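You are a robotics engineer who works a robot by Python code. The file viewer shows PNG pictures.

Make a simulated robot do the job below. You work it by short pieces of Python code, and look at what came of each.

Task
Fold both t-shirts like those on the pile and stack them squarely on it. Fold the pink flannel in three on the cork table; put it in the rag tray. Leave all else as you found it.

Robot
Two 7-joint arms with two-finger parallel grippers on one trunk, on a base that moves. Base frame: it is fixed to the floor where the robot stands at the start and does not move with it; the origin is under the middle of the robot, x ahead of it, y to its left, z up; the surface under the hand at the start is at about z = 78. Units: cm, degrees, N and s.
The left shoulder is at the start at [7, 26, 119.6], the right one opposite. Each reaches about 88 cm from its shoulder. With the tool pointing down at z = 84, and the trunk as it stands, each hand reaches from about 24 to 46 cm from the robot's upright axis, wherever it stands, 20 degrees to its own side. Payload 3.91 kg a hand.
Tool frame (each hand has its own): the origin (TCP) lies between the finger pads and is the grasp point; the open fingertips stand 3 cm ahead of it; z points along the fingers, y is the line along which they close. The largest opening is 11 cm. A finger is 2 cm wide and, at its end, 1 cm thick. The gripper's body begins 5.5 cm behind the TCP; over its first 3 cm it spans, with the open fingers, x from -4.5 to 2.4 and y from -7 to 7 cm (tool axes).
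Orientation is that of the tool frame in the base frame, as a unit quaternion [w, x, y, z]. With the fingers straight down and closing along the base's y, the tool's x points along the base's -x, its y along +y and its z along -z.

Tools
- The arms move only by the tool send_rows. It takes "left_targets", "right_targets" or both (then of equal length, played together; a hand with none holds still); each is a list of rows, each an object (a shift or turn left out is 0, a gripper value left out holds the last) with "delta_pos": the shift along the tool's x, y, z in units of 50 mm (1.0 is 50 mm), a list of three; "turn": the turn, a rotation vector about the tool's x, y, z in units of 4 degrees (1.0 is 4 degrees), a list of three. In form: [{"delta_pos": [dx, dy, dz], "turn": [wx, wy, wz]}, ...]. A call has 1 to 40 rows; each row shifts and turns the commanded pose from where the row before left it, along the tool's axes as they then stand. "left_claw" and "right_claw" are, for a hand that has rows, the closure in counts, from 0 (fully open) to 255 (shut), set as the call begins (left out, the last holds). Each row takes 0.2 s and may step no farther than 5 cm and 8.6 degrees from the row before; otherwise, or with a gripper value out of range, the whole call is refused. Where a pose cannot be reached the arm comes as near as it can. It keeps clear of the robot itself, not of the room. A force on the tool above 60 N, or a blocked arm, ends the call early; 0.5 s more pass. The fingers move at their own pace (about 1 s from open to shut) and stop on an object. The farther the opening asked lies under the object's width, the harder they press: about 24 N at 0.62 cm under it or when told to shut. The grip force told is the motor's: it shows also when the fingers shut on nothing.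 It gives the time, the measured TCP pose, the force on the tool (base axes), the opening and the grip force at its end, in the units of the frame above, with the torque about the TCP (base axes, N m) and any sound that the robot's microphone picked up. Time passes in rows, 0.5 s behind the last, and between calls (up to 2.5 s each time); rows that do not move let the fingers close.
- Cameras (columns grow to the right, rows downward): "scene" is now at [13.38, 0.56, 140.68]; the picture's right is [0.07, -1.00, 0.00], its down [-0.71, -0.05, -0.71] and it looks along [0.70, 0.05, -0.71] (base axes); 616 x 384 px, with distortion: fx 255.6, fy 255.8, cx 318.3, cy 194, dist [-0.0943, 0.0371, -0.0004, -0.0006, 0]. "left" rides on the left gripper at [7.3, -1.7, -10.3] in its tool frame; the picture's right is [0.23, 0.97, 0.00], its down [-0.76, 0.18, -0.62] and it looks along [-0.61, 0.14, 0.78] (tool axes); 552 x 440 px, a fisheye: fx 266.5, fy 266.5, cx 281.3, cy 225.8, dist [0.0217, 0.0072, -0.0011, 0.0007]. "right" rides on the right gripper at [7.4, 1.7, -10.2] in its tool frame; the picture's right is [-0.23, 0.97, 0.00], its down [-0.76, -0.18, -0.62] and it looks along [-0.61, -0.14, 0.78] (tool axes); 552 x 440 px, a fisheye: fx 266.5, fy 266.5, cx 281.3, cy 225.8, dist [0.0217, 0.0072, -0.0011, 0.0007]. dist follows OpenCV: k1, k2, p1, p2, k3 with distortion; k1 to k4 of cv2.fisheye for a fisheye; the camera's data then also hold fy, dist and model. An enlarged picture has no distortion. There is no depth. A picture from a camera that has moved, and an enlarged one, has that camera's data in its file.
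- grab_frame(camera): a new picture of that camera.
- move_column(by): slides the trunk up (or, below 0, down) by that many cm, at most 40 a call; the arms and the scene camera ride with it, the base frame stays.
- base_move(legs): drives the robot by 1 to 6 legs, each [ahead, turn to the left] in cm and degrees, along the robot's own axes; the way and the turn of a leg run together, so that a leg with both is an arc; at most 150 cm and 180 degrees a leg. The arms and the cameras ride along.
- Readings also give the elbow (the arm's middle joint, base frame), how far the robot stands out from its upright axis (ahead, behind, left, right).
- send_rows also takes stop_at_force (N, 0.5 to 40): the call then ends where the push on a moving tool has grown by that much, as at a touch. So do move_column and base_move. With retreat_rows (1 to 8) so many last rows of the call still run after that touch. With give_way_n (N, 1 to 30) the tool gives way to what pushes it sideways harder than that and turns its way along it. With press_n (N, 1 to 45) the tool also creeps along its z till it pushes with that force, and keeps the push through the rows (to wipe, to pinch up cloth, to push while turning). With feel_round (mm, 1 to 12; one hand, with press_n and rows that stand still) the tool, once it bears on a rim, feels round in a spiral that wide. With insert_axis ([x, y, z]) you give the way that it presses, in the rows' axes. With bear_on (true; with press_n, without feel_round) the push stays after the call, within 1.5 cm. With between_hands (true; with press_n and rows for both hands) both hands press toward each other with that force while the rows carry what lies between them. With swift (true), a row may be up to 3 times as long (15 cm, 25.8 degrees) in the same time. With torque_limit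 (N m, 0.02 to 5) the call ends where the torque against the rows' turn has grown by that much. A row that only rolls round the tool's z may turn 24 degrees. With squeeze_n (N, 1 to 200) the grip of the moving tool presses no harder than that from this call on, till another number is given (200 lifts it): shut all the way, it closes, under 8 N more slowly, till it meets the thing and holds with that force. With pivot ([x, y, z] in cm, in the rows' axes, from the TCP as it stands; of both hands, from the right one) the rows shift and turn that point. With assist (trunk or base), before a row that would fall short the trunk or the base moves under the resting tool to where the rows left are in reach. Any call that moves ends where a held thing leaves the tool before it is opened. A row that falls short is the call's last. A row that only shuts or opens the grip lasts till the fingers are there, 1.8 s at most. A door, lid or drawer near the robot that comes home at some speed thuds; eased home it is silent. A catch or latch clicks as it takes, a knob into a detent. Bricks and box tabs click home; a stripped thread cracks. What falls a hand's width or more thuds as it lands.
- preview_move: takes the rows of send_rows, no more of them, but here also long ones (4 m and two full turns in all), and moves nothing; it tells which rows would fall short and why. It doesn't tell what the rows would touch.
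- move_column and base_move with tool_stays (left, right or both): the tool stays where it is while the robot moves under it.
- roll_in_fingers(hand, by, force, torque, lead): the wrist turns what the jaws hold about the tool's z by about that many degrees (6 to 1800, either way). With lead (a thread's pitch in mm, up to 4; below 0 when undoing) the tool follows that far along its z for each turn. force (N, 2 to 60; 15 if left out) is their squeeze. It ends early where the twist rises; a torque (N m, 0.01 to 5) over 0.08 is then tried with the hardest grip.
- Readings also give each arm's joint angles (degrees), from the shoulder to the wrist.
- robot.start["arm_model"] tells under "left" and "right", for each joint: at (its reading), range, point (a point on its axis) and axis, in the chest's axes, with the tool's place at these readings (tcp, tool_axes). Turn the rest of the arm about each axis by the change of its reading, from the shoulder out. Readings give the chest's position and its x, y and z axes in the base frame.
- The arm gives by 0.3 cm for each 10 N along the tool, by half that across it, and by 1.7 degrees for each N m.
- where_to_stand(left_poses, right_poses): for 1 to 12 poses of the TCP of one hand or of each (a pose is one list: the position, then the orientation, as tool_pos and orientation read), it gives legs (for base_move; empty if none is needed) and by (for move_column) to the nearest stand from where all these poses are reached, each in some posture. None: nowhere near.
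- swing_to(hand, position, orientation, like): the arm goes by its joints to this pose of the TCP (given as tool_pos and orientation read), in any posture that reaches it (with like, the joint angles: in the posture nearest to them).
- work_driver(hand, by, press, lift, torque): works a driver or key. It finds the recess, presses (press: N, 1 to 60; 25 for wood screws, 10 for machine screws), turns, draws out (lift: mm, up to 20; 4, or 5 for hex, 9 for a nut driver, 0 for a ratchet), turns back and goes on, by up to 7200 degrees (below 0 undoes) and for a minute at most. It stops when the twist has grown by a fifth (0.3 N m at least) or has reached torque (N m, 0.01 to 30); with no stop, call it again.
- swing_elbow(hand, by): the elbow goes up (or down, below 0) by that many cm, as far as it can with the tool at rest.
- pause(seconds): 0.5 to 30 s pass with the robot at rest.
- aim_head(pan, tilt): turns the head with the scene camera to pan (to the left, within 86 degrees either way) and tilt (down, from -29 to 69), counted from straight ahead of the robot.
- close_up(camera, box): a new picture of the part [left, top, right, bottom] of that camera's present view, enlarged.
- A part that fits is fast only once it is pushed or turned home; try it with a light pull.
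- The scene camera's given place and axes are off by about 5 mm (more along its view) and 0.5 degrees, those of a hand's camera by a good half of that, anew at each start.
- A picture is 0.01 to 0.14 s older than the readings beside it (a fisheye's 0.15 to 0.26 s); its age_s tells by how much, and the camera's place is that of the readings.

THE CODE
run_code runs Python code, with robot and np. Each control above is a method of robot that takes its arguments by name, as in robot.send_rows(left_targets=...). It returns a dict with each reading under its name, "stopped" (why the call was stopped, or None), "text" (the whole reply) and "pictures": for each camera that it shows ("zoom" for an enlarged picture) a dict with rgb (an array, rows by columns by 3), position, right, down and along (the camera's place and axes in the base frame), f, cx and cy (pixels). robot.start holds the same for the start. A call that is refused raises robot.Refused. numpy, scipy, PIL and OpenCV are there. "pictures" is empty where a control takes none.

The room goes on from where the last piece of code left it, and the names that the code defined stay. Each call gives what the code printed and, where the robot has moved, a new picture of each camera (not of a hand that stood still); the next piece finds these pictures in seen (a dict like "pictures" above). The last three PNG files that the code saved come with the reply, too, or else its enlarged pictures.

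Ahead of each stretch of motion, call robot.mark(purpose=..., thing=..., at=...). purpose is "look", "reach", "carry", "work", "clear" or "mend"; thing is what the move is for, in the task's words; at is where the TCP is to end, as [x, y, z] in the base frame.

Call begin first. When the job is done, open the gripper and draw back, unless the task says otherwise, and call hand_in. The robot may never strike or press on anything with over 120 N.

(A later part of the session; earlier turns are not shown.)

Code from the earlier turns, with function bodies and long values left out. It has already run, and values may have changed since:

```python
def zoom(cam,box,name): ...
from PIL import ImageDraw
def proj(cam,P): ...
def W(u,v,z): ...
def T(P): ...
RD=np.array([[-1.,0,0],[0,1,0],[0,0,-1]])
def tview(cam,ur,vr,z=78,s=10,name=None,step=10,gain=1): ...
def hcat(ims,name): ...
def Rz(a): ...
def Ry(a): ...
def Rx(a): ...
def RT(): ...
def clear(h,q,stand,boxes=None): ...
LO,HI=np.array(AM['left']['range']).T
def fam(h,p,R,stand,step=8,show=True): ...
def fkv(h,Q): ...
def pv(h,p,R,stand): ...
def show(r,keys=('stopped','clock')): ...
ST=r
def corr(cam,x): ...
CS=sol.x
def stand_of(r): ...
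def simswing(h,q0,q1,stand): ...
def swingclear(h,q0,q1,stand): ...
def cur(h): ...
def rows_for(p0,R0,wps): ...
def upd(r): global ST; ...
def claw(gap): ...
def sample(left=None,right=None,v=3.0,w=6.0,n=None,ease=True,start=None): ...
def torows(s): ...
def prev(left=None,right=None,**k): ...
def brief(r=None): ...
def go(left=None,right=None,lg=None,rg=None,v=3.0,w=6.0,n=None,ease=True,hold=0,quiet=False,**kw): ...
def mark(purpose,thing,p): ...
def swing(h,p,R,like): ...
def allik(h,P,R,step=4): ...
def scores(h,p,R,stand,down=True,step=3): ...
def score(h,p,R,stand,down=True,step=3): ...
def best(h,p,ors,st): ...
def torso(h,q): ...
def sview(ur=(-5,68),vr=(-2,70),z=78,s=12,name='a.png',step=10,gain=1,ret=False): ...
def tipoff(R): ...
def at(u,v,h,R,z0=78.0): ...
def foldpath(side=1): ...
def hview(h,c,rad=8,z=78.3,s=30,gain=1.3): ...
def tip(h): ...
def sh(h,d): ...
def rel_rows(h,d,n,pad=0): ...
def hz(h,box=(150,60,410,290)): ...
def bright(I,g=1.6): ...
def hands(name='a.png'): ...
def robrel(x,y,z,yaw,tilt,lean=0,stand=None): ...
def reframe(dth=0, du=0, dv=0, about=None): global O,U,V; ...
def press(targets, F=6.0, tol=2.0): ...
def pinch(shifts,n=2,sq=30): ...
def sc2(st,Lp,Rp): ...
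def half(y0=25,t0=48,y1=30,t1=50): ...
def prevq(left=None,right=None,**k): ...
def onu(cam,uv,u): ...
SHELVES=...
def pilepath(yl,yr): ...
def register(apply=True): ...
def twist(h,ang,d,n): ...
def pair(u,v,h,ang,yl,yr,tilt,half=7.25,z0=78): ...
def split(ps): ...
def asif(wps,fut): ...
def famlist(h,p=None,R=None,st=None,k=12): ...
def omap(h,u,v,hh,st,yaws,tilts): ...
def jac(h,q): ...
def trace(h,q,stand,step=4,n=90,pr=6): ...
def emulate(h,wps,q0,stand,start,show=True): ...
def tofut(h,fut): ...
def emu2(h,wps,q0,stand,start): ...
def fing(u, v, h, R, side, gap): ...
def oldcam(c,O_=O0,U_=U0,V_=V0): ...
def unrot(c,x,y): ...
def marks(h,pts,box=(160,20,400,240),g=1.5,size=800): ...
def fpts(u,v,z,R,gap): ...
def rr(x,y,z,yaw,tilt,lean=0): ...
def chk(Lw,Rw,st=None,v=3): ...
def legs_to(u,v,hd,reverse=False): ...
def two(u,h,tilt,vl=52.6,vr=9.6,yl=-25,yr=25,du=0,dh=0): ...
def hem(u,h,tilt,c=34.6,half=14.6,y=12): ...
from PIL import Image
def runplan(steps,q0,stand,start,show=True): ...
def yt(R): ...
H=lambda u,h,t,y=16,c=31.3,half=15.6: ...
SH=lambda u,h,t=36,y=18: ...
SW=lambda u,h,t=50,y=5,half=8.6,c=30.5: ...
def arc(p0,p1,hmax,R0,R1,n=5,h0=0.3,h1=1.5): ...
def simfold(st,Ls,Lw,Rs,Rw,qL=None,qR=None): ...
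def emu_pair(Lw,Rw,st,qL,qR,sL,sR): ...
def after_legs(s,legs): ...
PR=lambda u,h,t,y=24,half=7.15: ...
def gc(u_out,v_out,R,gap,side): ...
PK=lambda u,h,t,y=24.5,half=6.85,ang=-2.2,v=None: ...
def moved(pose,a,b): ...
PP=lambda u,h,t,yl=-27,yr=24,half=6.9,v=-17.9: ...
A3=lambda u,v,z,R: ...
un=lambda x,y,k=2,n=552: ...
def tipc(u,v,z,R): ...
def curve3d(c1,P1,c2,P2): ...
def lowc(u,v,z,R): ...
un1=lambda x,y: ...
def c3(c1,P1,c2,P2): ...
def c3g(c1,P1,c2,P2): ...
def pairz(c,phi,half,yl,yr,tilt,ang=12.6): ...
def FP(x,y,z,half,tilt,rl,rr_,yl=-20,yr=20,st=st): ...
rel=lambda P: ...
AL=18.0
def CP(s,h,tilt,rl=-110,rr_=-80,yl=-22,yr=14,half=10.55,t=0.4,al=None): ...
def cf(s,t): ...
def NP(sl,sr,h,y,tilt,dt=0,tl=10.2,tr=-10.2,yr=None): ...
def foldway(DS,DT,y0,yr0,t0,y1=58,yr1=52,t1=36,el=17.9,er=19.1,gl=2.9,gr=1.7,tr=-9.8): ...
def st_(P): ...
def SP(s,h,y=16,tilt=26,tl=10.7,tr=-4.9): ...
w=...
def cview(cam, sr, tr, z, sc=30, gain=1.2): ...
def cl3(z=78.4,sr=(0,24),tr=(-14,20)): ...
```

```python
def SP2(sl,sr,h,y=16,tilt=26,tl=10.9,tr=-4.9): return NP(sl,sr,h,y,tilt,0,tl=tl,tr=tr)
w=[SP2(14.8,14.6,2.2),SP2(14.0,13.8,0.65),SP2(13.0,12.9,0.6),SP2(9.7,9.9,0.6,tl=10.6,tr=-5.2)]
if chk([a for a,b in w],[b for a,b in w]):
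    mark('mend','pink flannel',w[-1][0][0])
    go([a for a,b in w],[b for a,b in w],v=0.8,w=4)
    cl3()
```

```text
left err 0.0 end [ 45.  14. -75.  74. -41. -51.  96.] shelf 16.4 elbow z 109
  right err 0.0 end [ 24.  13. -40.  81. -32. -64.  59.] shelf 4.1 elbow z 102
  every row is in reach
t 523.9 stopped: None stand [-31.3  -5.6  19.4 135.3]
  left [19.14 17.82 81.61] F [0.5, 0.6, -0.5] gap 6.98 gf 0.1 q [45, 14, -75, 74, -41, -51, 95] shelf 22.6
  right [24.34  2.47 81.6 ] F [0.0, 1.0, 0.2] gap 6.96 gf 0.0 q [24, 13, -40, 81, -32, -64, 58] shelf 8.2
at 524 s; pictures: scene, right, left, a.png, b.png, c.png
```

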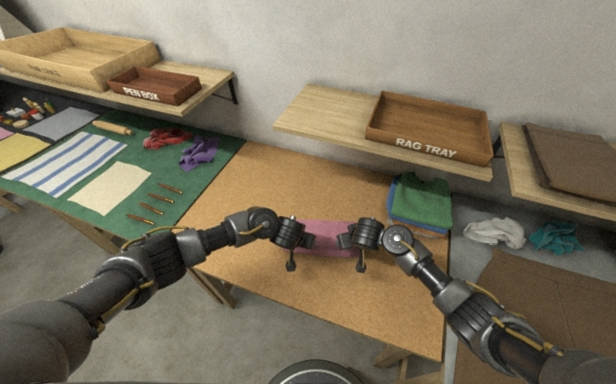

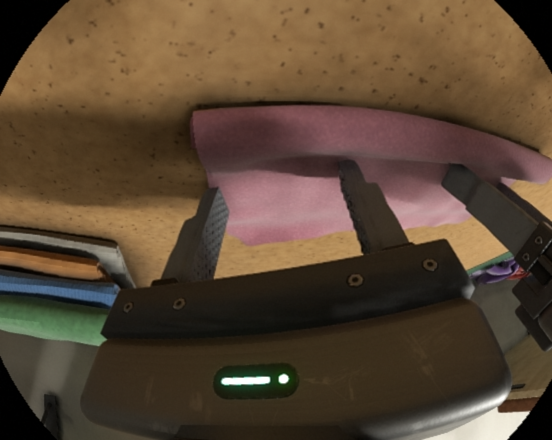

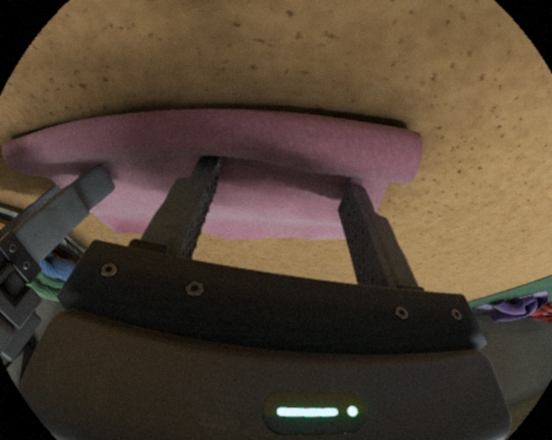

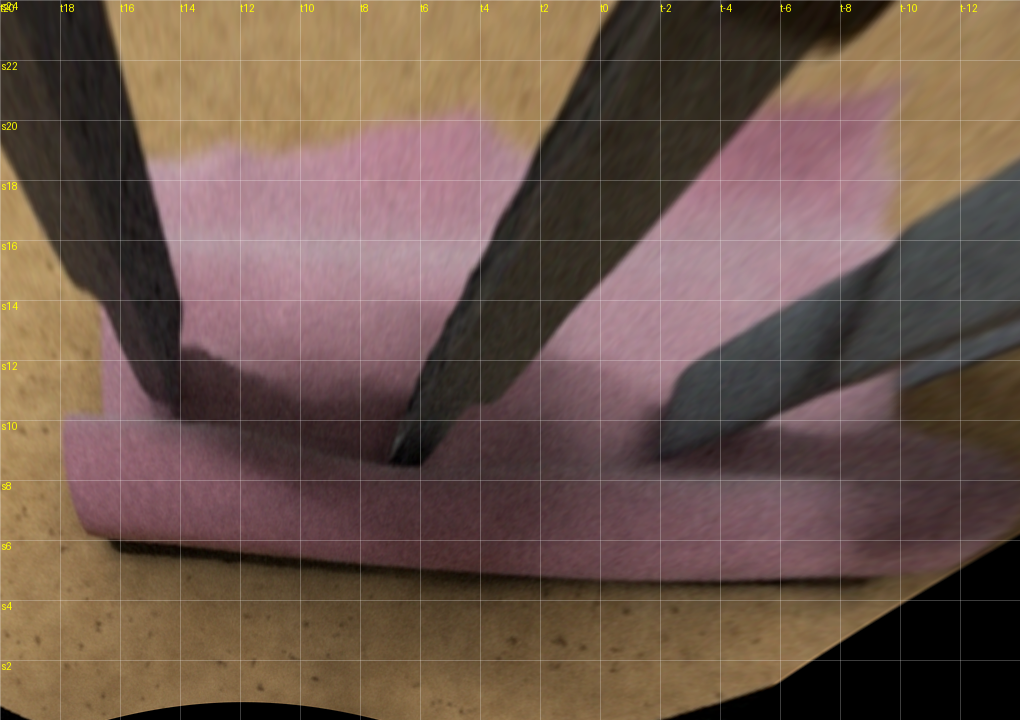

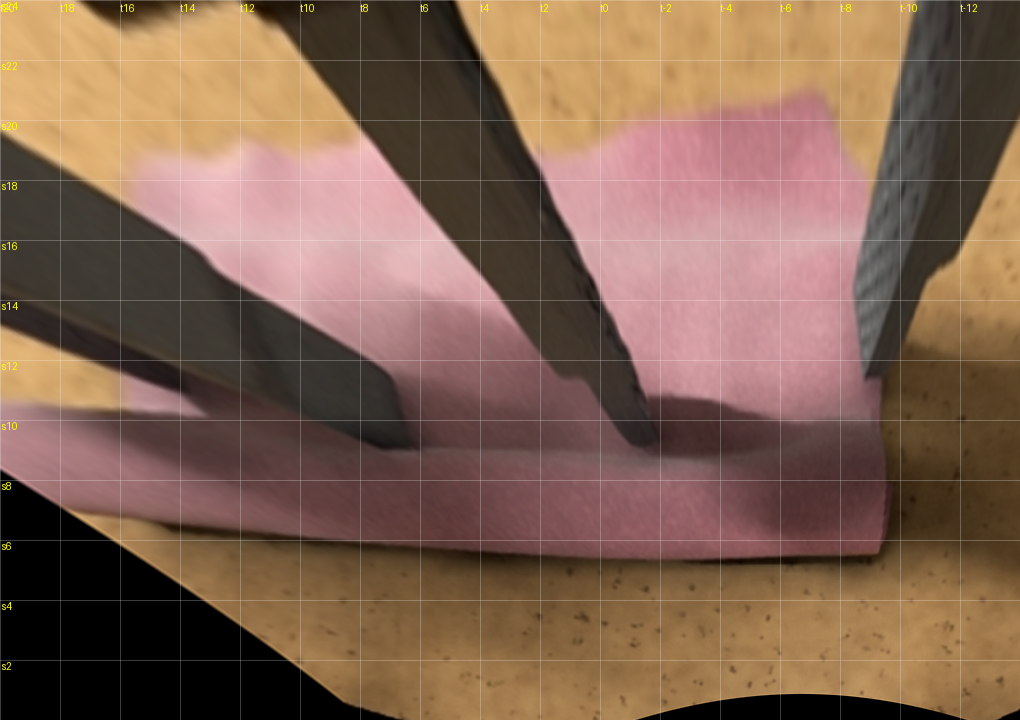

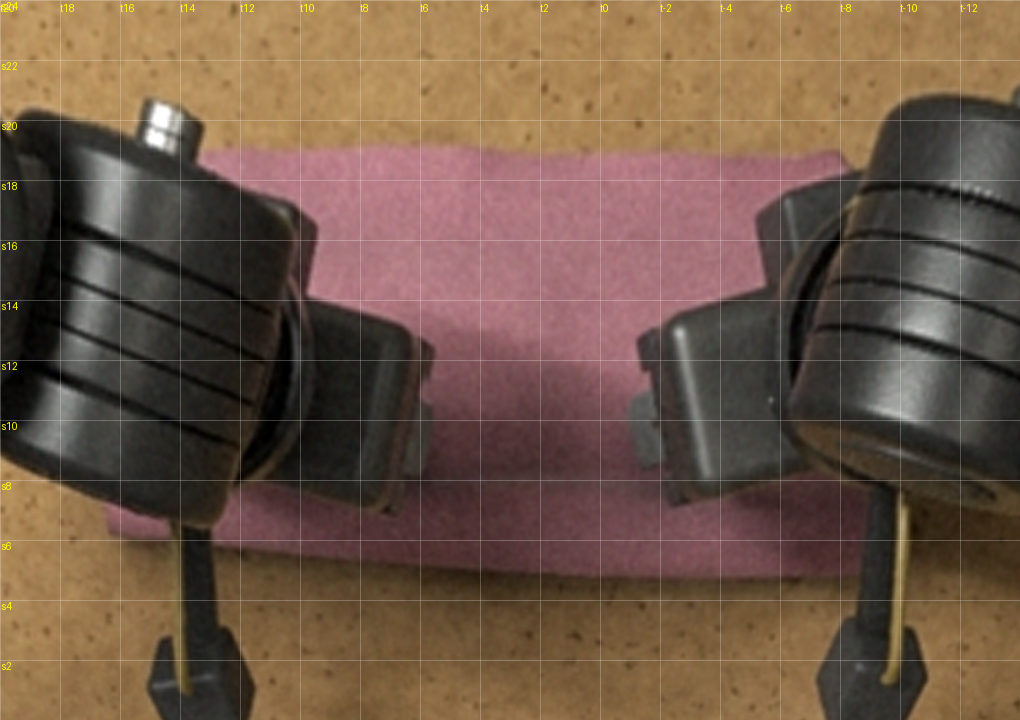

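```python
w=[SP2(6.6,6.9,0.55,y=10,tl=10.7,tr=-5.1)]
if chk([a for a,b in w],[b for a,b in w]):
    mark('mend','pink flannel',w[-1][0][0])
    go([a for a,b in w],[b for a,b in w],v=0.7,w=3)
    cl3()
```

```text
left err 0.0 end [ 41.  14. -73.  80. -42. -59. 102.] shelf 22.9 elbow z 108
  right err 0.0 end [ 20.  14. -43.  87. -26. -69.  61.] shelf 8.8 elbow z 101
  every row is in reach
t 525.7 stopped: None stand [-31.3  -5.6  19.4 135.3]
  left [16.18 16.81 81.59] F [0.7, 0.6, 0.0] gap 6.98 gf 0.2 q [41, 14, -73, 81, -42, -59, 102] shelf 24.8
  right [21.43  1.69 81.62] F [0.4, 1.2, 0.1] gap 6.94 gf 0.2 q [20, 14, -43, 87, -26, -69, 61] shelf 11.5
at 526 s; pictures: scene, right, left, a.png, b.png, c.png
```

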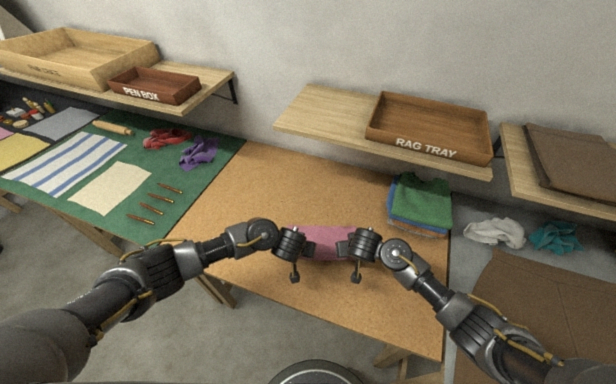

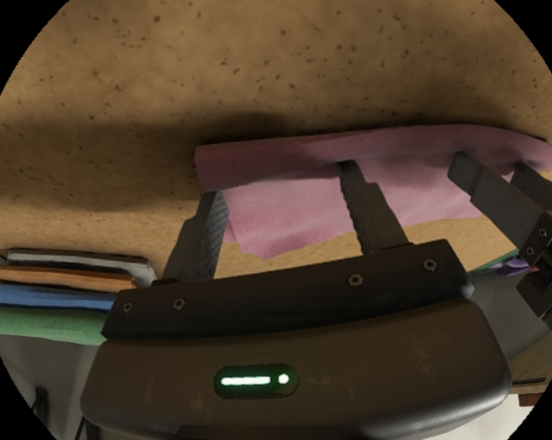

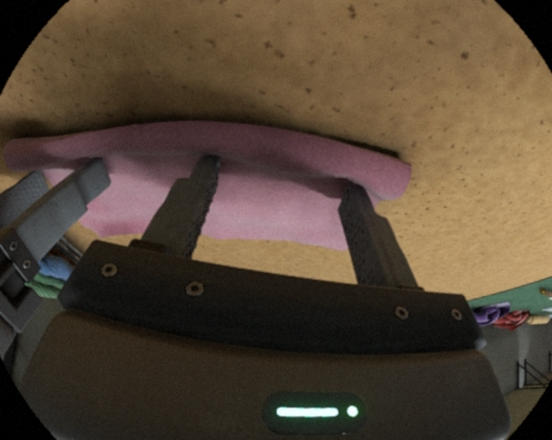

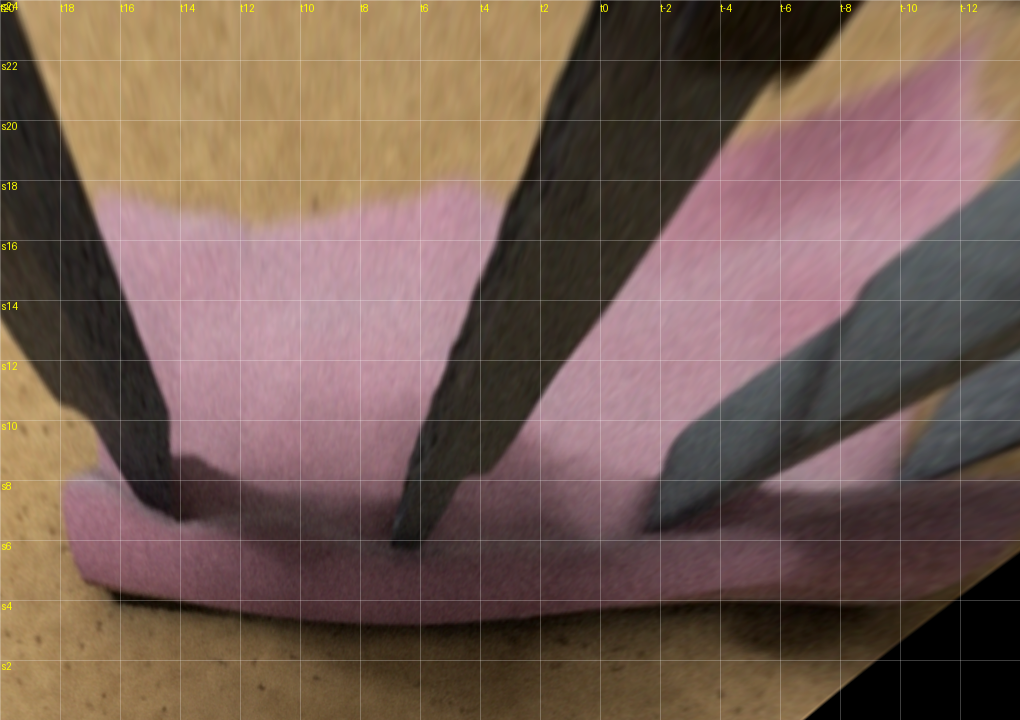

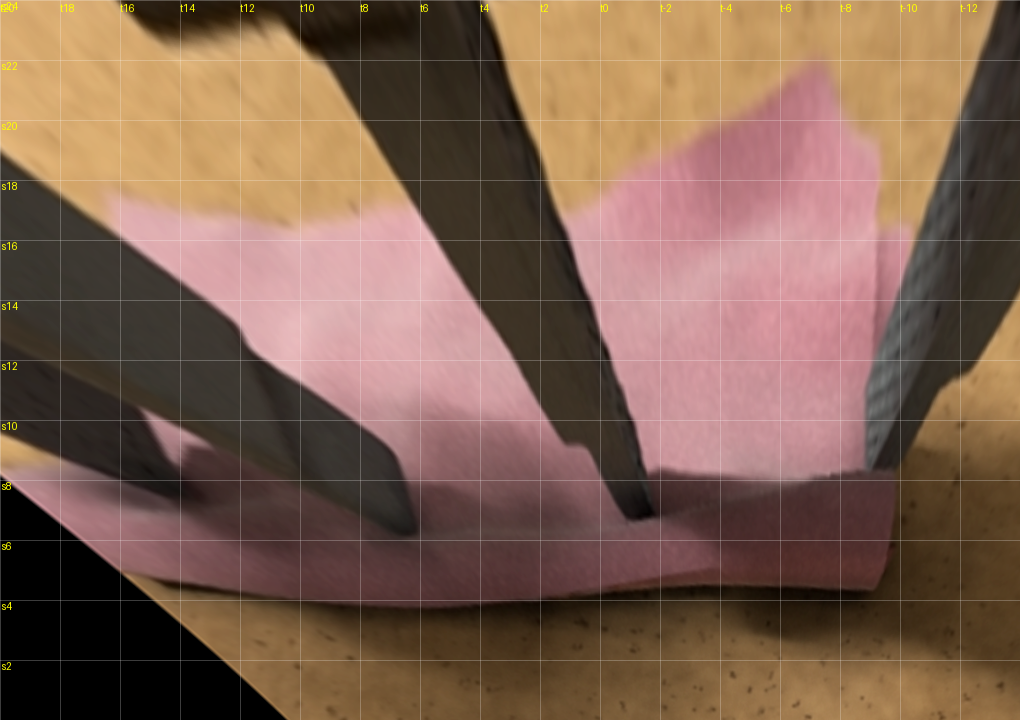

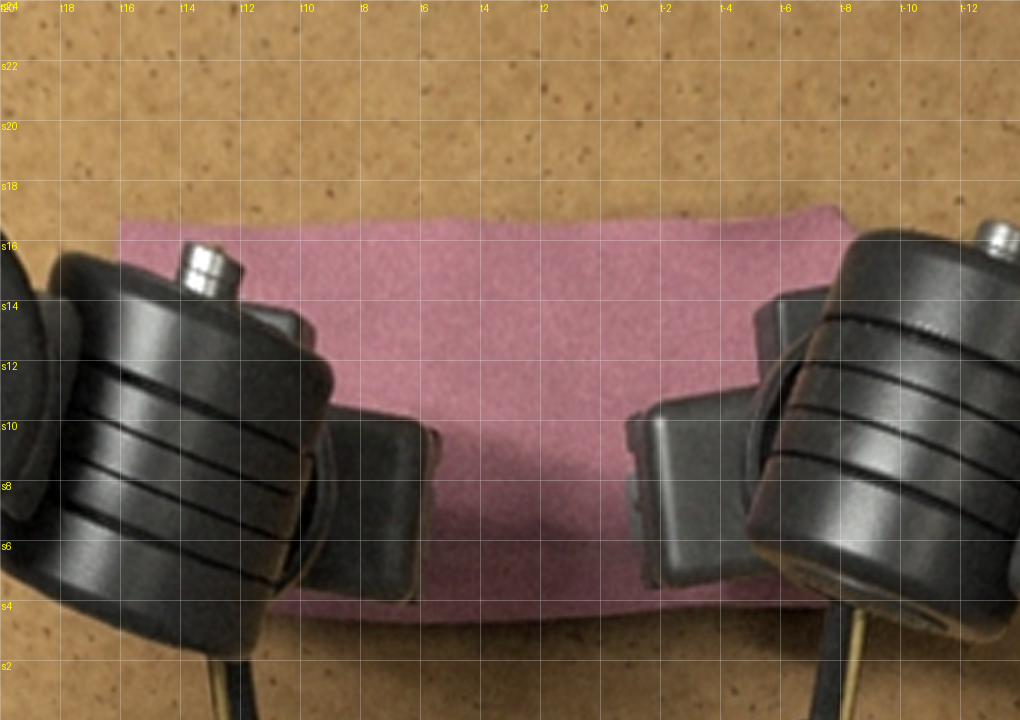

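```python
ptray=corr(zoom('scene',[355,80,505,180],'a.png'),CS)
tview(ptray,(30,66),(-32,12),116,22,'b.png',2,1.3)
tview(ptray,(30,66),(-32,12),112.7,22,'c.png',2,1.3); print(T(ptray['position']))
```

```text
[-18.79  -1.6  155.4 ]
at 526 s; pictures: a.png, b.png, c.png
```

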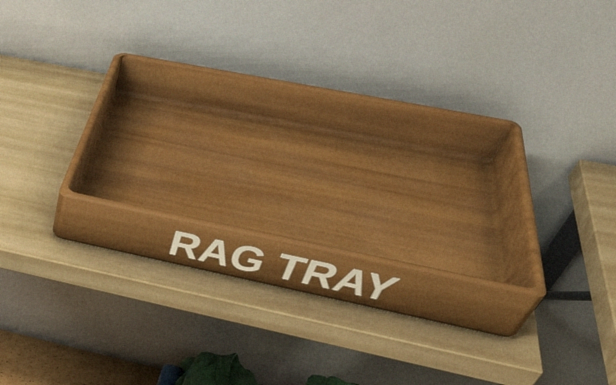

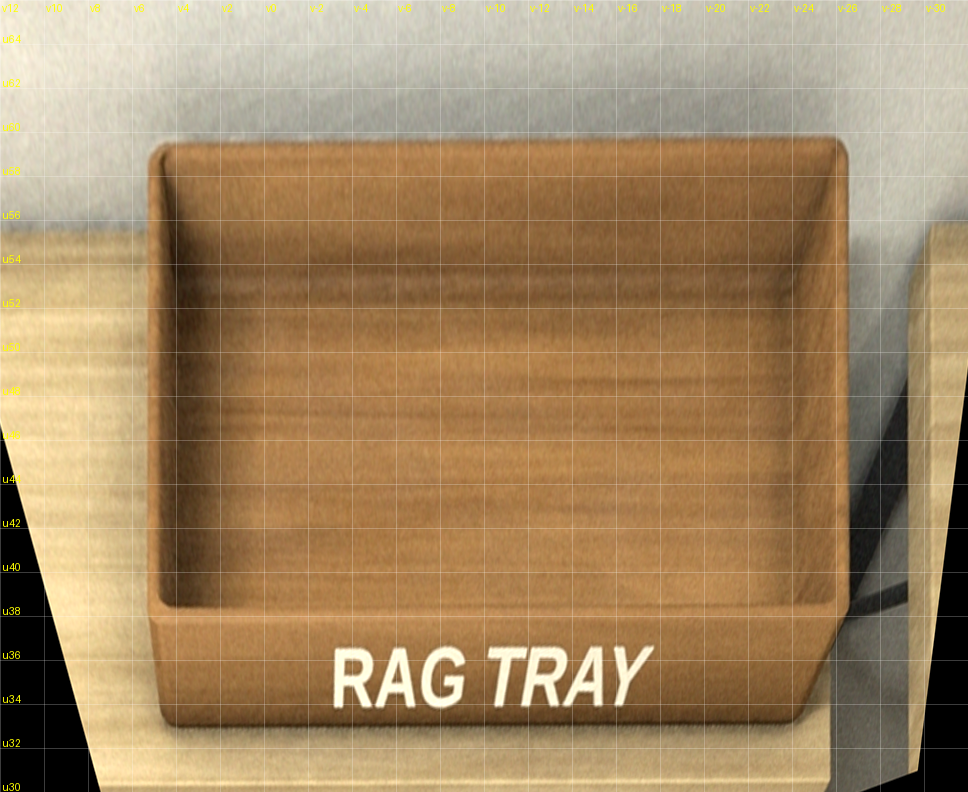

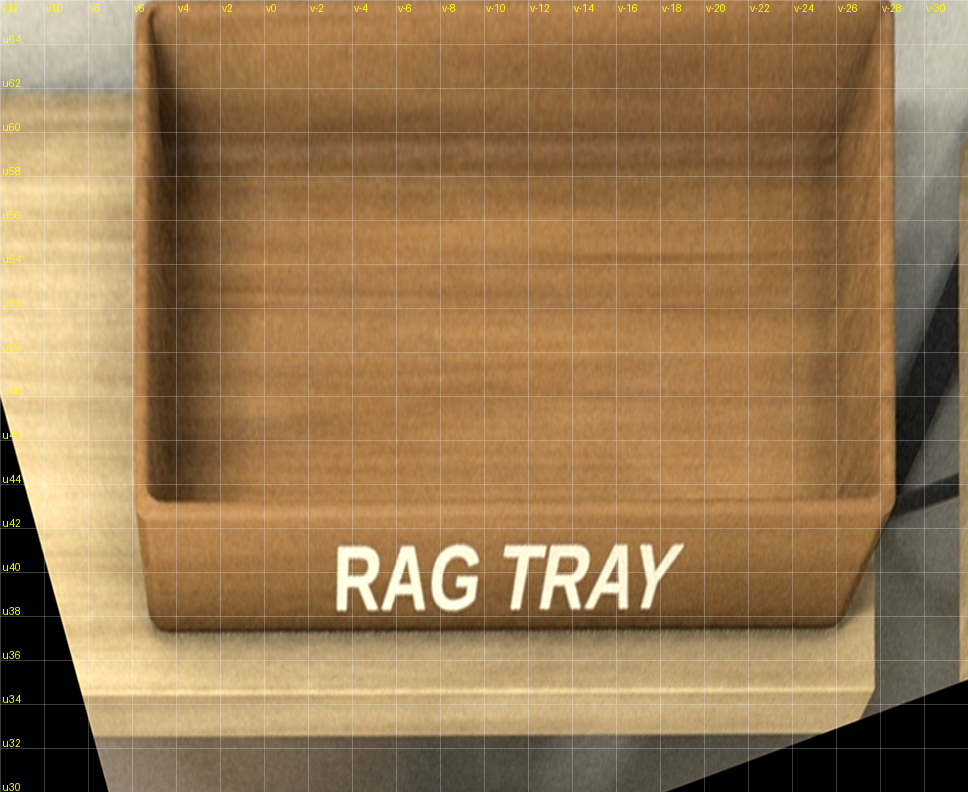

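```python
def GP(s,h,tl,tr,y=16,tilt=28,lean=4):
    a=cf(s,tl); b=cf(s,tr); 
    return at(a[0],a[1],h,Rz(AL-y)@Rx(-lean)@Ry(-tilt)@RD),at(b[0],b[1],h,Rz(AL+y)@Rx(lean)@Ry(-tilt)@RD)
def HP(u,v,z,ang,y=16,tilt=28,lean=4,half=10.0):
    d=Rz(ang)@np.array([0,half,0])
    return A3(u+d[0],v+d[1],z,Rz(ang-y)@Rx(-lean)@Ry(-tilt)@RD),A3(u-d[0],v-d[1],z,Rz(ang+y)@Rx(lean)@Ry(-tilt)@RD)
app=[SP2(6.4,6.7,1.6,y=10,tl=10.7,tr=-5.1),GP(8,3.6,12,-6.2,12,27,2),GP(13.6,3.2,14.7,-8.3)]
gp=[GP(13.6,0.4,14.7,-8.3),GP(13.6,0.4,13.2,-6.8)]
cu,cv=cf(13.6,3.2); print(cu,cv)
q0={h:ST[h+'_joint angles'] for h in ('left','right')}; s0=stand_of(ST); p0={h:cur(h) for h in q0}
for col in (7.5,0):
    print('COL',col)
    lift=[HP(cu-2,cv-0.6,84,AL),HP(cu-5,cv-1.6,93,AL),HP(cu-5,cv-1.6,112,AL,tilt=36),HP(cu-2,cv-0.6,130-col,AL,tilt=45)]
    q,st,pose=runplan([('rows',app),('rows',gp),('rows',lift),('col',col)],q0,s0,p0)
    st2=after_legs(st,[[9,-24.4]]); pose=moved(pose,st,st2); print(np.round(st2,1),[ (p+tipoff(R)).round(1) for p,R in pose.values()])
    lay=[HP(43,-10.6,130,0,tilt=45),HP(43,-10.6,123,0,tilt=42),HP(48,-10.6,118,0,tilt=38),HP(53.3,-10.6,113.4,0,tilt=36)]
    for k in lay: q,_,pose=runplan([('rows',[k])],q,st2,pose)
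```

```text
25.74551423961426 11.946011975643778
COL 7.5
   left err 0.0 q [ 46.  19. -69.  74. -42. -43.  92.] margin 36 shelf 20.3 torso 5.5 elbow z 111
   right err 0.0 q [ 24.  12. -27.  79. -41. -60.  55.] margin 35 shelf 3.9 torso 5.4 elbow z 103
   left err 0.0 q [ 45.  16. -72.  69. -36. -41.  88.] margin 39 shelf 20.8 torso 5.8 elbow z 110
   right err 0.0 q [ 25.  12. -33.  74. -33. -56.  52.] margin 35 shelf 3.3 torso 5.3 elbow z 103
   left err 0.0 q [101.  24. -82. 120. -84. -28. 169.] margin 0 shelf 18.3 torso 5.9 elbow z 143
   right err 2.06 q [  37.  -12.   -9.  127.   -0. -115.   -1.] margin 0 shelf 4.2 torso -4.3 elbow z 108
col 7.5 shelf [np.float64(26.4), np.float64(19.1)]
[-22.5  -4.5  -5.  142.8] [array([ 35.8,  -1.9, 130. ]), array([ 33.6, -21.7, 130. ])]
   left err 0.0 q [ 99.  23. -82. 104. -79. -30. 158.] margin 1 shelf 16.2 torso 7.7 elbow z 149
   right err 1.81 q [  47.  -17.    0.  105.    1. -110.  -13.] margin 0 shelf 14.6 torso 0.4 elbow z 120
   left err 0.0 q [ 92.  23. -85. 102. -74. -34. 154.] margin 5 shelf 9.3 torso 7.7 elbow z 145
   right err 0.0 q [  40.  -17.    0.  103.    0. -104.  -14.] margin 6 shelf 9.3 torso 0.3 elbow z 117
   left err 0.0 q [ 88.  21. -87.  86. -64. -29. 137.] margin 11 shelf 4.5 torso 7.5 elbow z 142
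   right err 0.0 q [ 43. -16.   2.  87.   0. -94. -15.] margin 6 shelf 4.5 torso 0.3 elbow z 118
   left err 0.0 q [ 85.  16. -90.  67. -55. -23. 123.] margin 21 shelf 0.0 torso 6.8 elbow z 140
   right err 0.0 q [ 49. -15.   5.  67.   0. -82. -16.] margin 7 shelf 0.0 torso 0.6 elbow z 121
COL 0
   left err 0.0 q [ 46.  19. -69.  74. -42. -43.  92.] margin 36 shelf 20.3 torso 5.5 elbow z 111
   right err 0.0 q [ 24.  12. -27.  79. -41. -60.  55.] margin 35 shelf 3.9 torso 5.4 elbow z 103
   left err 0.0 q [ 45.  16. -72.  69. -36. -41.  88.] margin 39 shelf 20.8 torso 5.8 elbow z 110
   right err 0.0 q [ 25.  12. -33.  74. -33. -56.  52.] margin 35 shelf 3.3 torso 5.3 elbow z 103
   left err 0.04 q [111.  23. -80. 116. -84. -18. 168.] margin 0 shelf 18.3 torso 5.9 elbow z 149
   right err 5.07 q [  44.  -13.   -8.  126.   -0. -114.    0.] margin 0 shelf 4.2 torso -4.4 elbow z 111
col 0 shelf [np.float64(26.4), np.float64(17.6)]
[-22.5  -4.5  -5.  135.3] [array([ 35.8,  -1.9, 130. ]), array([ 33.6, -21.7, 130. ])]
   left err 0.0 q [109.  22. -83. 100. -81. -20. 158.] margin 0 shelf 16.2 torso 7.5 elbow z 148
   right err 4.79 q [  56.  -18.    2.  103.   -0. -114.  -10.] margin 1 shelf 12.0 torso 0.5 elbow z 118
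   left err 0.0 q [103.  23. -85. 102. -78. -24. 157.] margin 3 shelf 9.3 torso 7.4 elbow z 143
   right err 0.66 q [  49.  -17.    1.  103.   -1. -113.  -11.] margin 0 shelf 9.3 torso 0.6 elbow z 114
   left err 0.0 q [ 97.  20. -88.  86. -70. -22. 142.] margin 7 shelf 4.5 torso 7.4 elbow z 140
   right err 0.0 q [  51.  -16.    2.   88.   -1. -103.  -12.] margin 3 shelf 4.5 torso 0.5 elbow z 115
   left err 0.0 q [ 94.  16. -91.  69. -61. -18. 129.] margin 15 shelf 0.0 torso 6.8 elbow z 138
   right err 0.0 q [ 55. -15.   4.  70.  -1. -91. -13.] margin 7 shelf 0.0 torso 0.8 elbow z 117
at 526 s; pictures: none, as the robot has not moved
```

```python
SHELVES[:]=[b for b in SHELVES if b!=((37, 60), (-26, 5.5), (112, 116.4))]+[((37.7,38.7),(-26.6,5.3),(112,116.2)),((59,60),(-26.6,5.3),(112,116.2)),((37.7,60),(-26.8,-25.9),(112,116.2)),((37.7,60),(4.5,5.4),(112,116.2))]
def summ(steps,q,st,pose):
    out={}
    q=dict(q); pose=dict(pose)
    for h,w in zip(('left','right'),split(steps)):
        Q,err=emu2(h,w,q[h],st,pose[h]); q[h]=Q[-1]; pose[h]=w[-1]
        out[h]=(round(err,1),int(np.minimum(Q-LO,HI-Q).min()),round(float(min(clear(h,x,st) for x in Q)),1),round(float(min(torso(h,x) for x in Q[::3])),1),Q[-1].round().astype(int).tolist())
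    return q,pose,out
for y in (22,32):
  for tt in (55,65):
    for L in (6,):
        app=[SP2(6.4,6.7,1.6,y=10,tl=10.7,tr=-5.1),GP(8,3.6,12,-6.2,14,27,2),GP(13.6,3.2,14.7,-8.3,y)]
        gp=[GP(13.6,0.4,14.7,-8.3,y),GP(13.6,0.4,13.2,-6.8,y)]
        lift=[HP(cu-2,cv-0.6,84,AL,y),HP(cu-3,cv-1,93,AL,y,tilt=34),HP(cu-2,cv-0.6,112,AL,y,tilt=tt-8),HP(cu,cv,122,AL,y,tilt=tt)]
        q,pose,o1=summ(app+gp+lift,q0,s0,p0)
        st=list(s0); st[3]+=7.5; st2=after_legs(st,[[L,-24.4]]); pose=moved(pose,s0,st2)
        lay=[HP(42,-10.6,129,0,y,tilt=tt-5),HP(43,-10.6,123,0,y,tilt=46),HP(48,-10.6,118,0,y,tilt=40),HP(53.3,-10.6,113.4,0,y,tilt=36)]
        q,pose,o2=summ(lay,q,st2,pose)
        print(y,tt,L,np.round(st2,1)); print('  ',o1); print('  ',o2)
```

```text
22 55 6 [-25.4  -4.9  -5.  142.8]
   {'left': (np.float64(0.0), 0, 16.5, 5.5, [84, 27, -65, 121, -84, -42, 151]), 'right': (np.float64(0.1), 0, 2.6, 4.2, [85, 34, -66, 125, -84, -41, 153])}
   {'left': (np.float64(0.0), 1, 1.9, 6.3, [78, 14, -72, 54, -57, -24, 99]), 'right': (np.float64(0.0), 1, 1.9, 5.1, [81, 8, -74, 38, -55, -12, 84])}
22 65 6 [-25.4  -4.9  -5.  142.8]
   {'left': (np.float64(0.0), 0, 16.9, 5.5, [72, 27, -55, 126, -84, -56, 143]), 'right': (np.float64(0.2), 0, 2.6, 4.2, [72, 33, -55, 130, -84, -54, 146])}
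   {'left': (np.float64(0.0), 1, 1.9, 6.3, [74, 13, -60, 52, -60, -32, 91]), 'right': (np.float64(0.0), 3, 1.9, 5.0, [78, 7, -62, 37, -57, -20, 76])}
32 55 6 [-25.4  -4.9  -5.  142.8]
   {'left': (np.float64(0.0), 5, 16.1, 5.5, [76, 30, -54, 119, -79, -36, 129]), 'right': (np.float64(0.0), 0, 1.5, 5.4, [72, 34, -46, 123, -84, -35, 130])}
   {'left': (np.float64(0.0), 5, 2.2, 6.2, [76, 13, -64, 49, -59, -21, 83]), 'right': (np.float64(0.0), 1, 0.8, 4.4, [81, 4, -62, 23, -59, -10, 61])}
32 65 6 [-25.4  -4.9  -5.  142.8]
   {'left': (np.float64(0.0), 19, 16.5, 5.5, [68, 34, -53, 124, -64, -45, 118]), 'right': (np.float64(0.0), 0, 1.5, 5.4, [56, 30, -28, 127, -84, -44, 118])}
   {'left': (np.float64(0.0), 11, 2.2, 6.3, [77, 14, -65, 49, -59, -20, 83]), 'right': (np.float64(0.0), 1, 0.8, 4.4, [78, 3, -45, 22, -60, -23, 50])}
at 526 s; pictures: none, as the robot has not moved
```

```python
y=26; tt=62
app=[SP2(6.3,6.6,1.6,y=10,tl=10.7,tr=-5.1),GP(8,3.6,12,-6.2,14,27,2),GP(13.6,3.2,14.7,-8.3,y)]
gp=[GP(13.6,0.4,14.7,-8.3,y),GP(13.6,0.4,13.2,-6.8,y)]
lift=[HP(cu-2,cv-0.6,84,AL,y),HP(cu-3,cv-1,93,AL,y,tilt=34),HP(cu-2,cv-0.6,112,AL,y,tilt=tt-8),HP(cu,cv,122,AL,y,tilt=tt)]
Lw,Rw=split(app+gp+lift); chk(list(Lw),list(Rw))
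print(prevq(list(Lw),list(Rw),v=4)[:900])
q,pose,o1=summ(app+gp+lift,q0,s0,p0)
st=list(s0); st[3]+=7.5; st2=after_legs(st,[[9,-24.4]]); pose=moved(pose,s0,st2)
lay=[HP(42,-10.6,129,0,y,tilt=tt-5),HP(43,-10.6,123,0,y,tilt=46),HP(48,-10.6,118,0,y,tilt=40),HP(53.3,-10.6,113.4,0,y,tilt=36)]
q,pose,o2=summ(lay,q,st2,pose); print(o1); print(o2)
```

```text
left err 0.0 end [ 72.  29. -54. 124. -79. -49. 135.] shelf 16.8 elbow z 127
  right err 0.0 end [ 69.  33. -47. 128. -84. -47. 137.] shelf 2.1 elbow z 126
  every row is in reach
every row is in reach
{'left': (np.float64(0.0), 4, 16.8, 5.5, [72, 29, -54, 124, -79, -49, 135]), 'right': (np.float64(0.0), 0, 2.1, 4.7, [69, 33, -47, 128, -84, -47, 137])}
{'left': (np.float64(0.0), 1, 1.9, 6.9, [73, 16, -62, 63, -63, -31, 96]), 'right': (np.float64(0.0), 2, 1.7, 5.9, [74, 12, -57, 50, -62, -25, 77])}
at 526 s; pictures: scene
```

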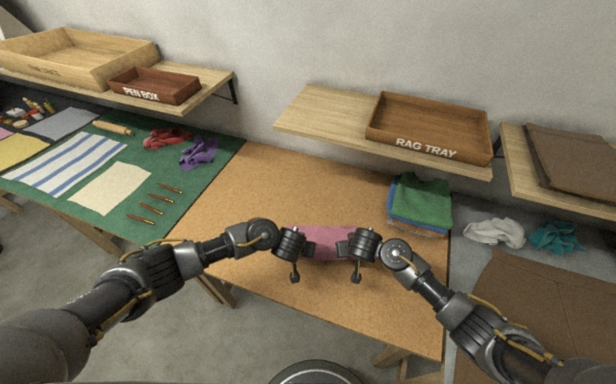

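```python
mark('reach','pink flannel',app[-1][0][0])
go([a for a,b in app],[b for a,b in app],lg=None,rg=None,v=1.5,w=4) if False else None
go([app[0][0]],[app[0][1]],v=1.0,w=4,ease=False,quiet=True) if False else None
# one flowing path; the jaws narrow as the fingers leave the cloth
go([a for a,b in app],[b for a,b in app],v=1.6,w=4)
cl3()
```

```text
t 527.7 stopped: None stand [-31.4  -5.6  19.4 135.3]
  left [21.48 23.19 84.3 ] F [0.2, 0.8, -0.5] gap 6.98 gf 0.1 q [48, 20, -70, 73, -43, -36, 84] shelf 20.0
  right [28.9   0.39 84.29] F [0.1, 1.0, 0.2] gap 6.96 gf 0.1 q [26, 13, -26, 77, -49, -55, 52] shelf 2.9
at 528 s; pictures: scene, right, left, a.png, b.png, c.png
```

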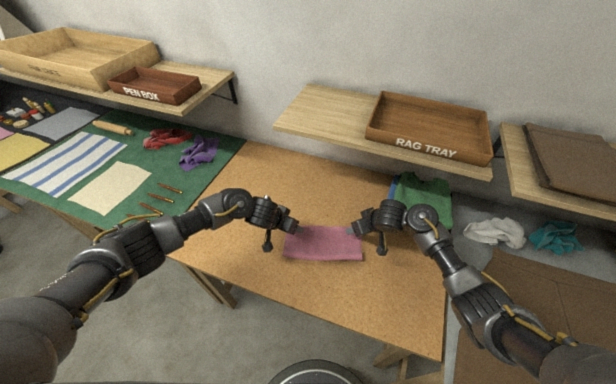

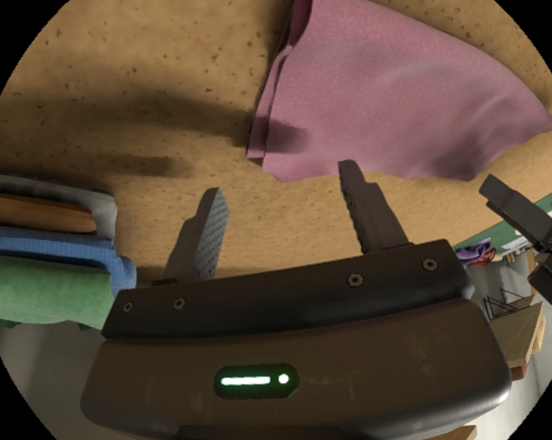

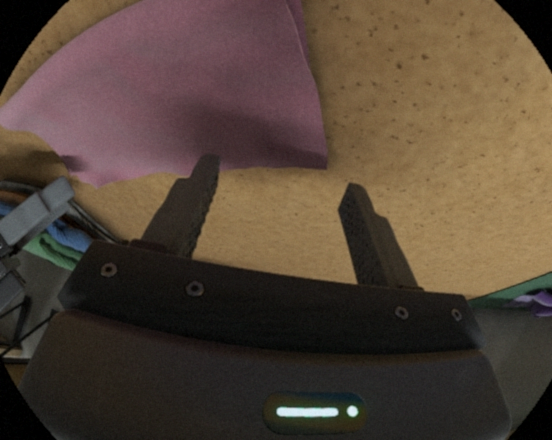

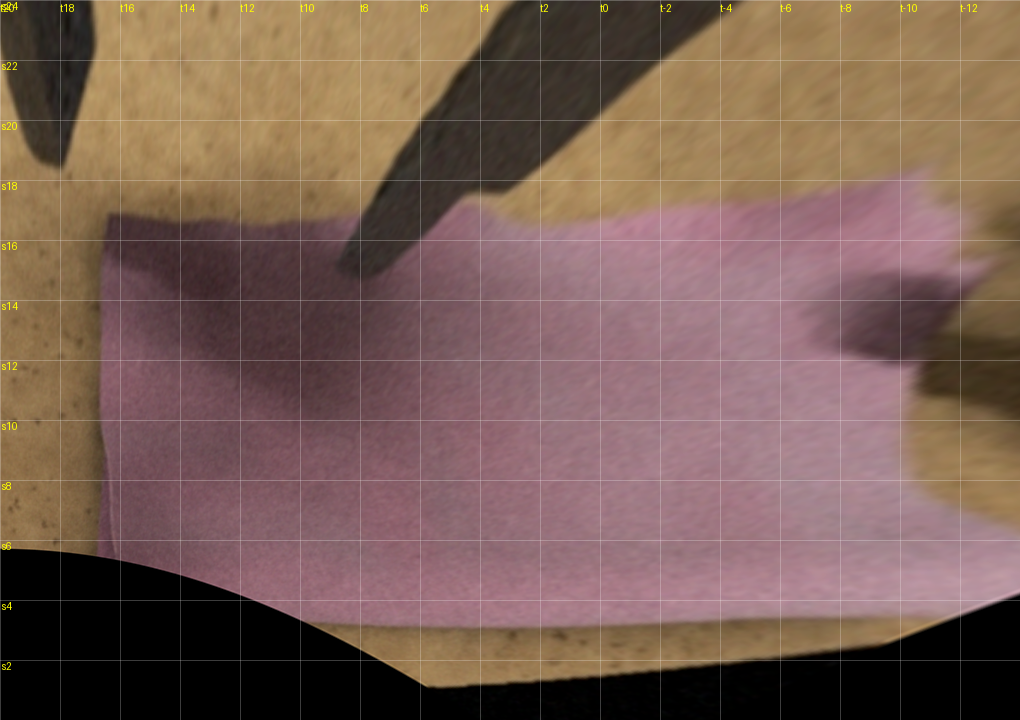

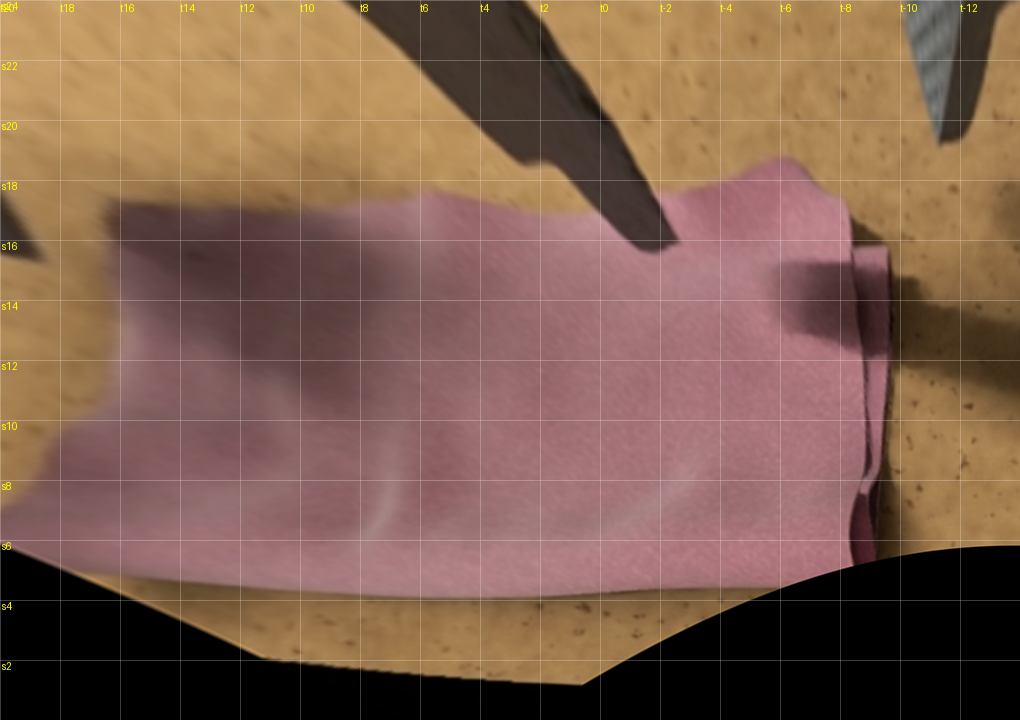

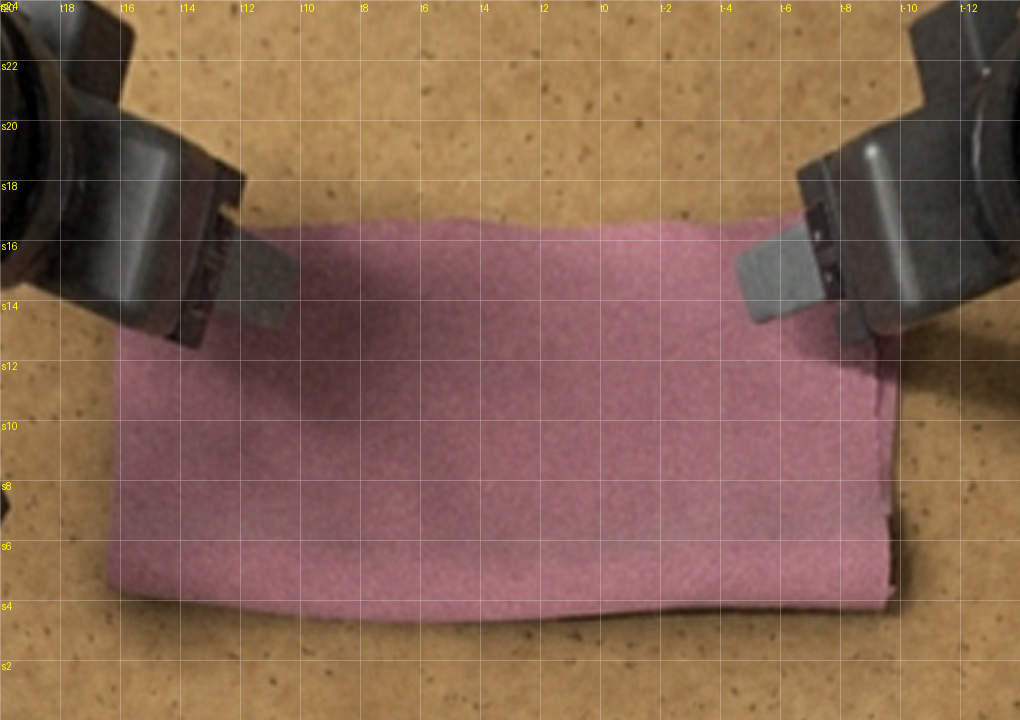

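```python
a=robot.close_up(camera='right',box=[230,0,370,110])['pictures']['zoom']['rgb']
b=robot.close_up(camera='left',box=[230,0,370,110])['pictures']['zoom']['rgb']
hcat([bright(Image.fromarray(b)),bright(Image.fromarray(a))],'a.png')
zoom('scene',[275,215,375,275],'b.png')
```

```text
at 528 s; pictures: a.png, b.png
```

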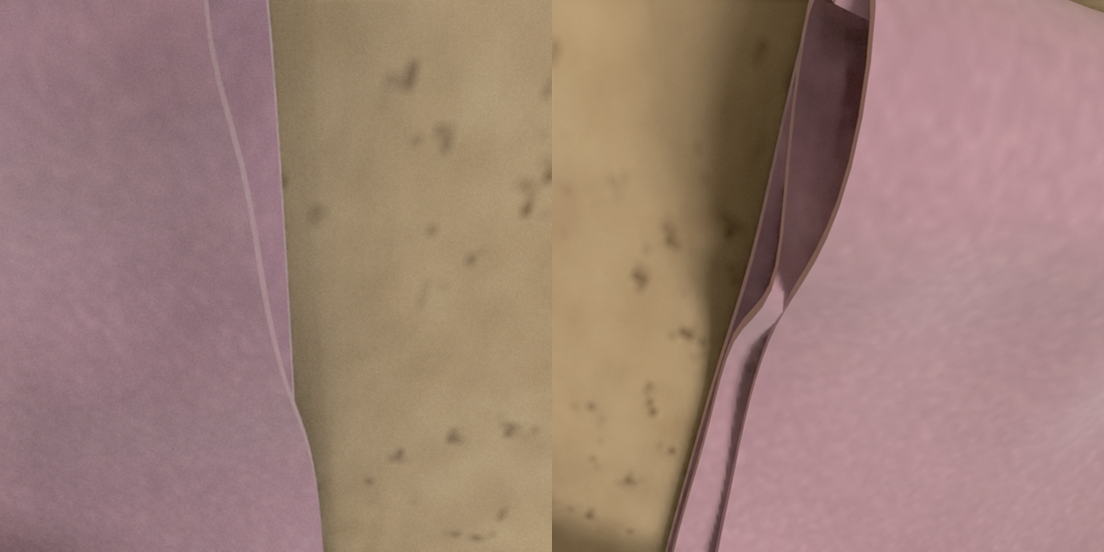

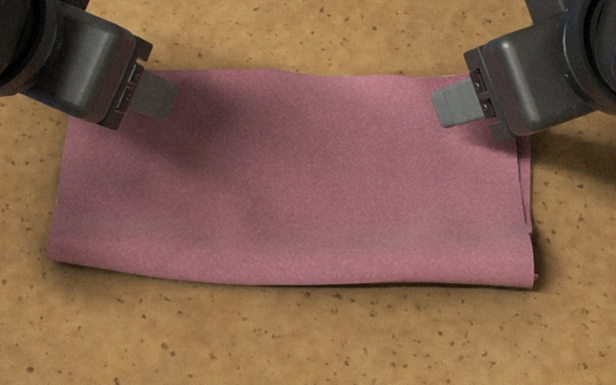

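```python
w=[GP(14.3,1.2,15.0,-8.2,y),GP(14.3,0.25,15.0,-8.2,y)]
mark('reach','pink flannel',w[-1][0][0])
go([a for a,b in w],[b for a,b in w],lg=4.4,rg=4.4,v=0.7,w=4,ease=False,hold=2,quiet=True)
for i in range(4):
    e={h:6.0-ST[h+'_contact_force'][2] for h in ('left','right')}
    print({h:(tip(h).round(2).tolist(),ST[h+'_contact_force']) for h in e})
    if all(abs(x)<=2 for x in e.values()): break
    upd(robot.send_rows(**{h+'_targets':rel_rows(h,(0,0,-np.clip(x*0.045,-0.4,0.3) if abs(x)>1 else 0),1,2) for h,x in e.items()}))
hands('b.png')
```

```text
{'left': ([22.76, 23.38, 78.27], [-0.4, 1.1, 1.8]), 'right': ([29.88, 1.32, 78.21], [-0.3, 0.4, 1.2])}
{'left': ([22.76, 23.38, 78.26], [-0.2, 0.7, 5.7]), 'right': ([29.89, 1.32, 78.21], [0.5, 0.9, 3.6])}
{'left': ([22.76, 23.37, 78.26], [0.2, 1.1, 5.5]), 'right': ([29.9, 1.31, 78.2], [-0.1, 0.5, 6.1])}
at 531 s; pictures: scene, right, left, b.png
```

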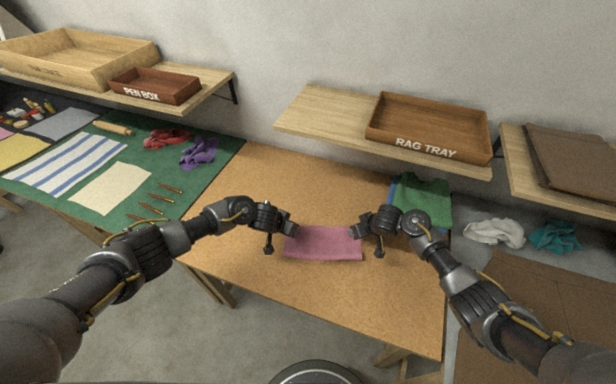

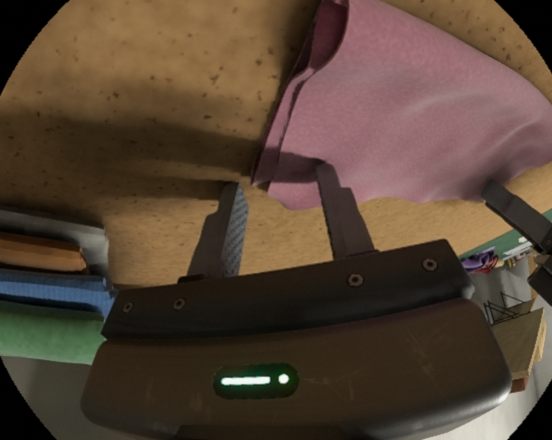

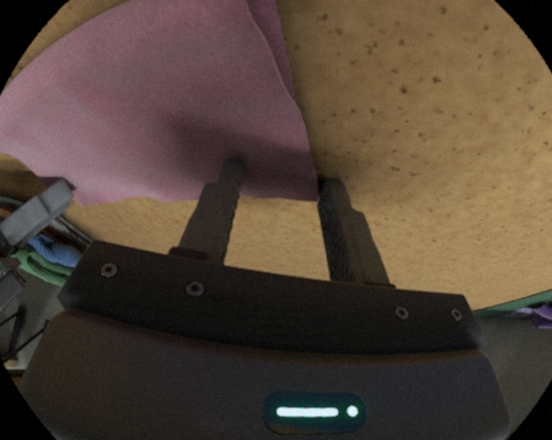

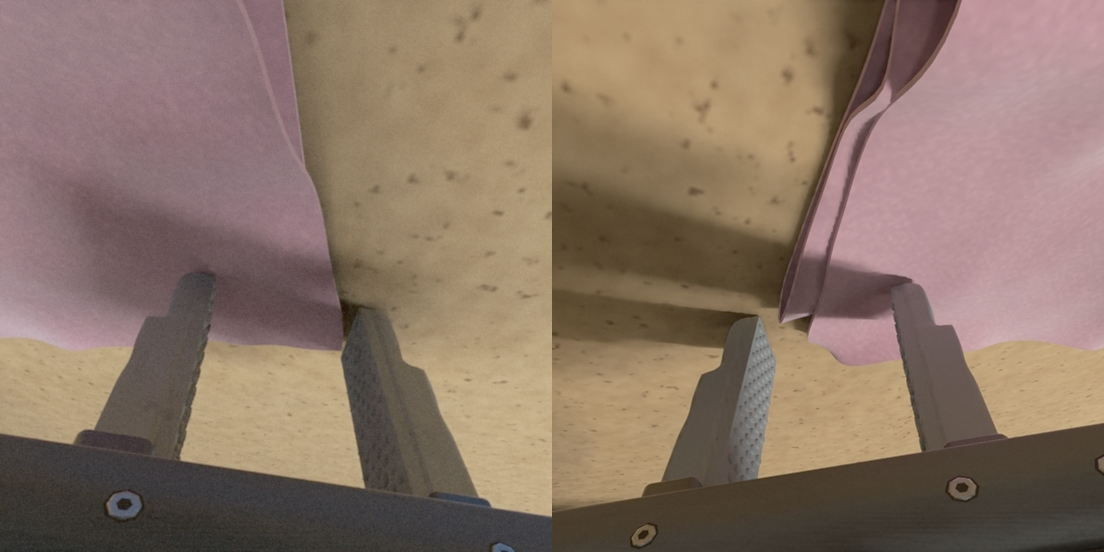

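```python
pinch({'left':Rz(AL)@np.array([-0.7,-1.7,0]),'right':Rz(AL)@np.array([-1.1,1.7,0])},sq=200)
hands('b.png'); zoom('scene',[275,215,375,275],'a.png')
```

```text
t 532.0 stopped: None stand [-31.5  -5.7  19.4 135.4]
  left [21.93 21.8  81.34] F [-0.4, 2.2, 6.7] gap 0.69 gf 11.1 q [47, 17, -73, 66, -38, -33, 81] shelf 21.0
  right [28.01  1.87 81.24] F [0.6, 0.4, 7.6] gap 0.32 gf 23.7 q [26, 12, -31, 72, -39, -51, 46] shelf 3.5
at 532 s; pictures: scene, right, left, b.png, a.png
```

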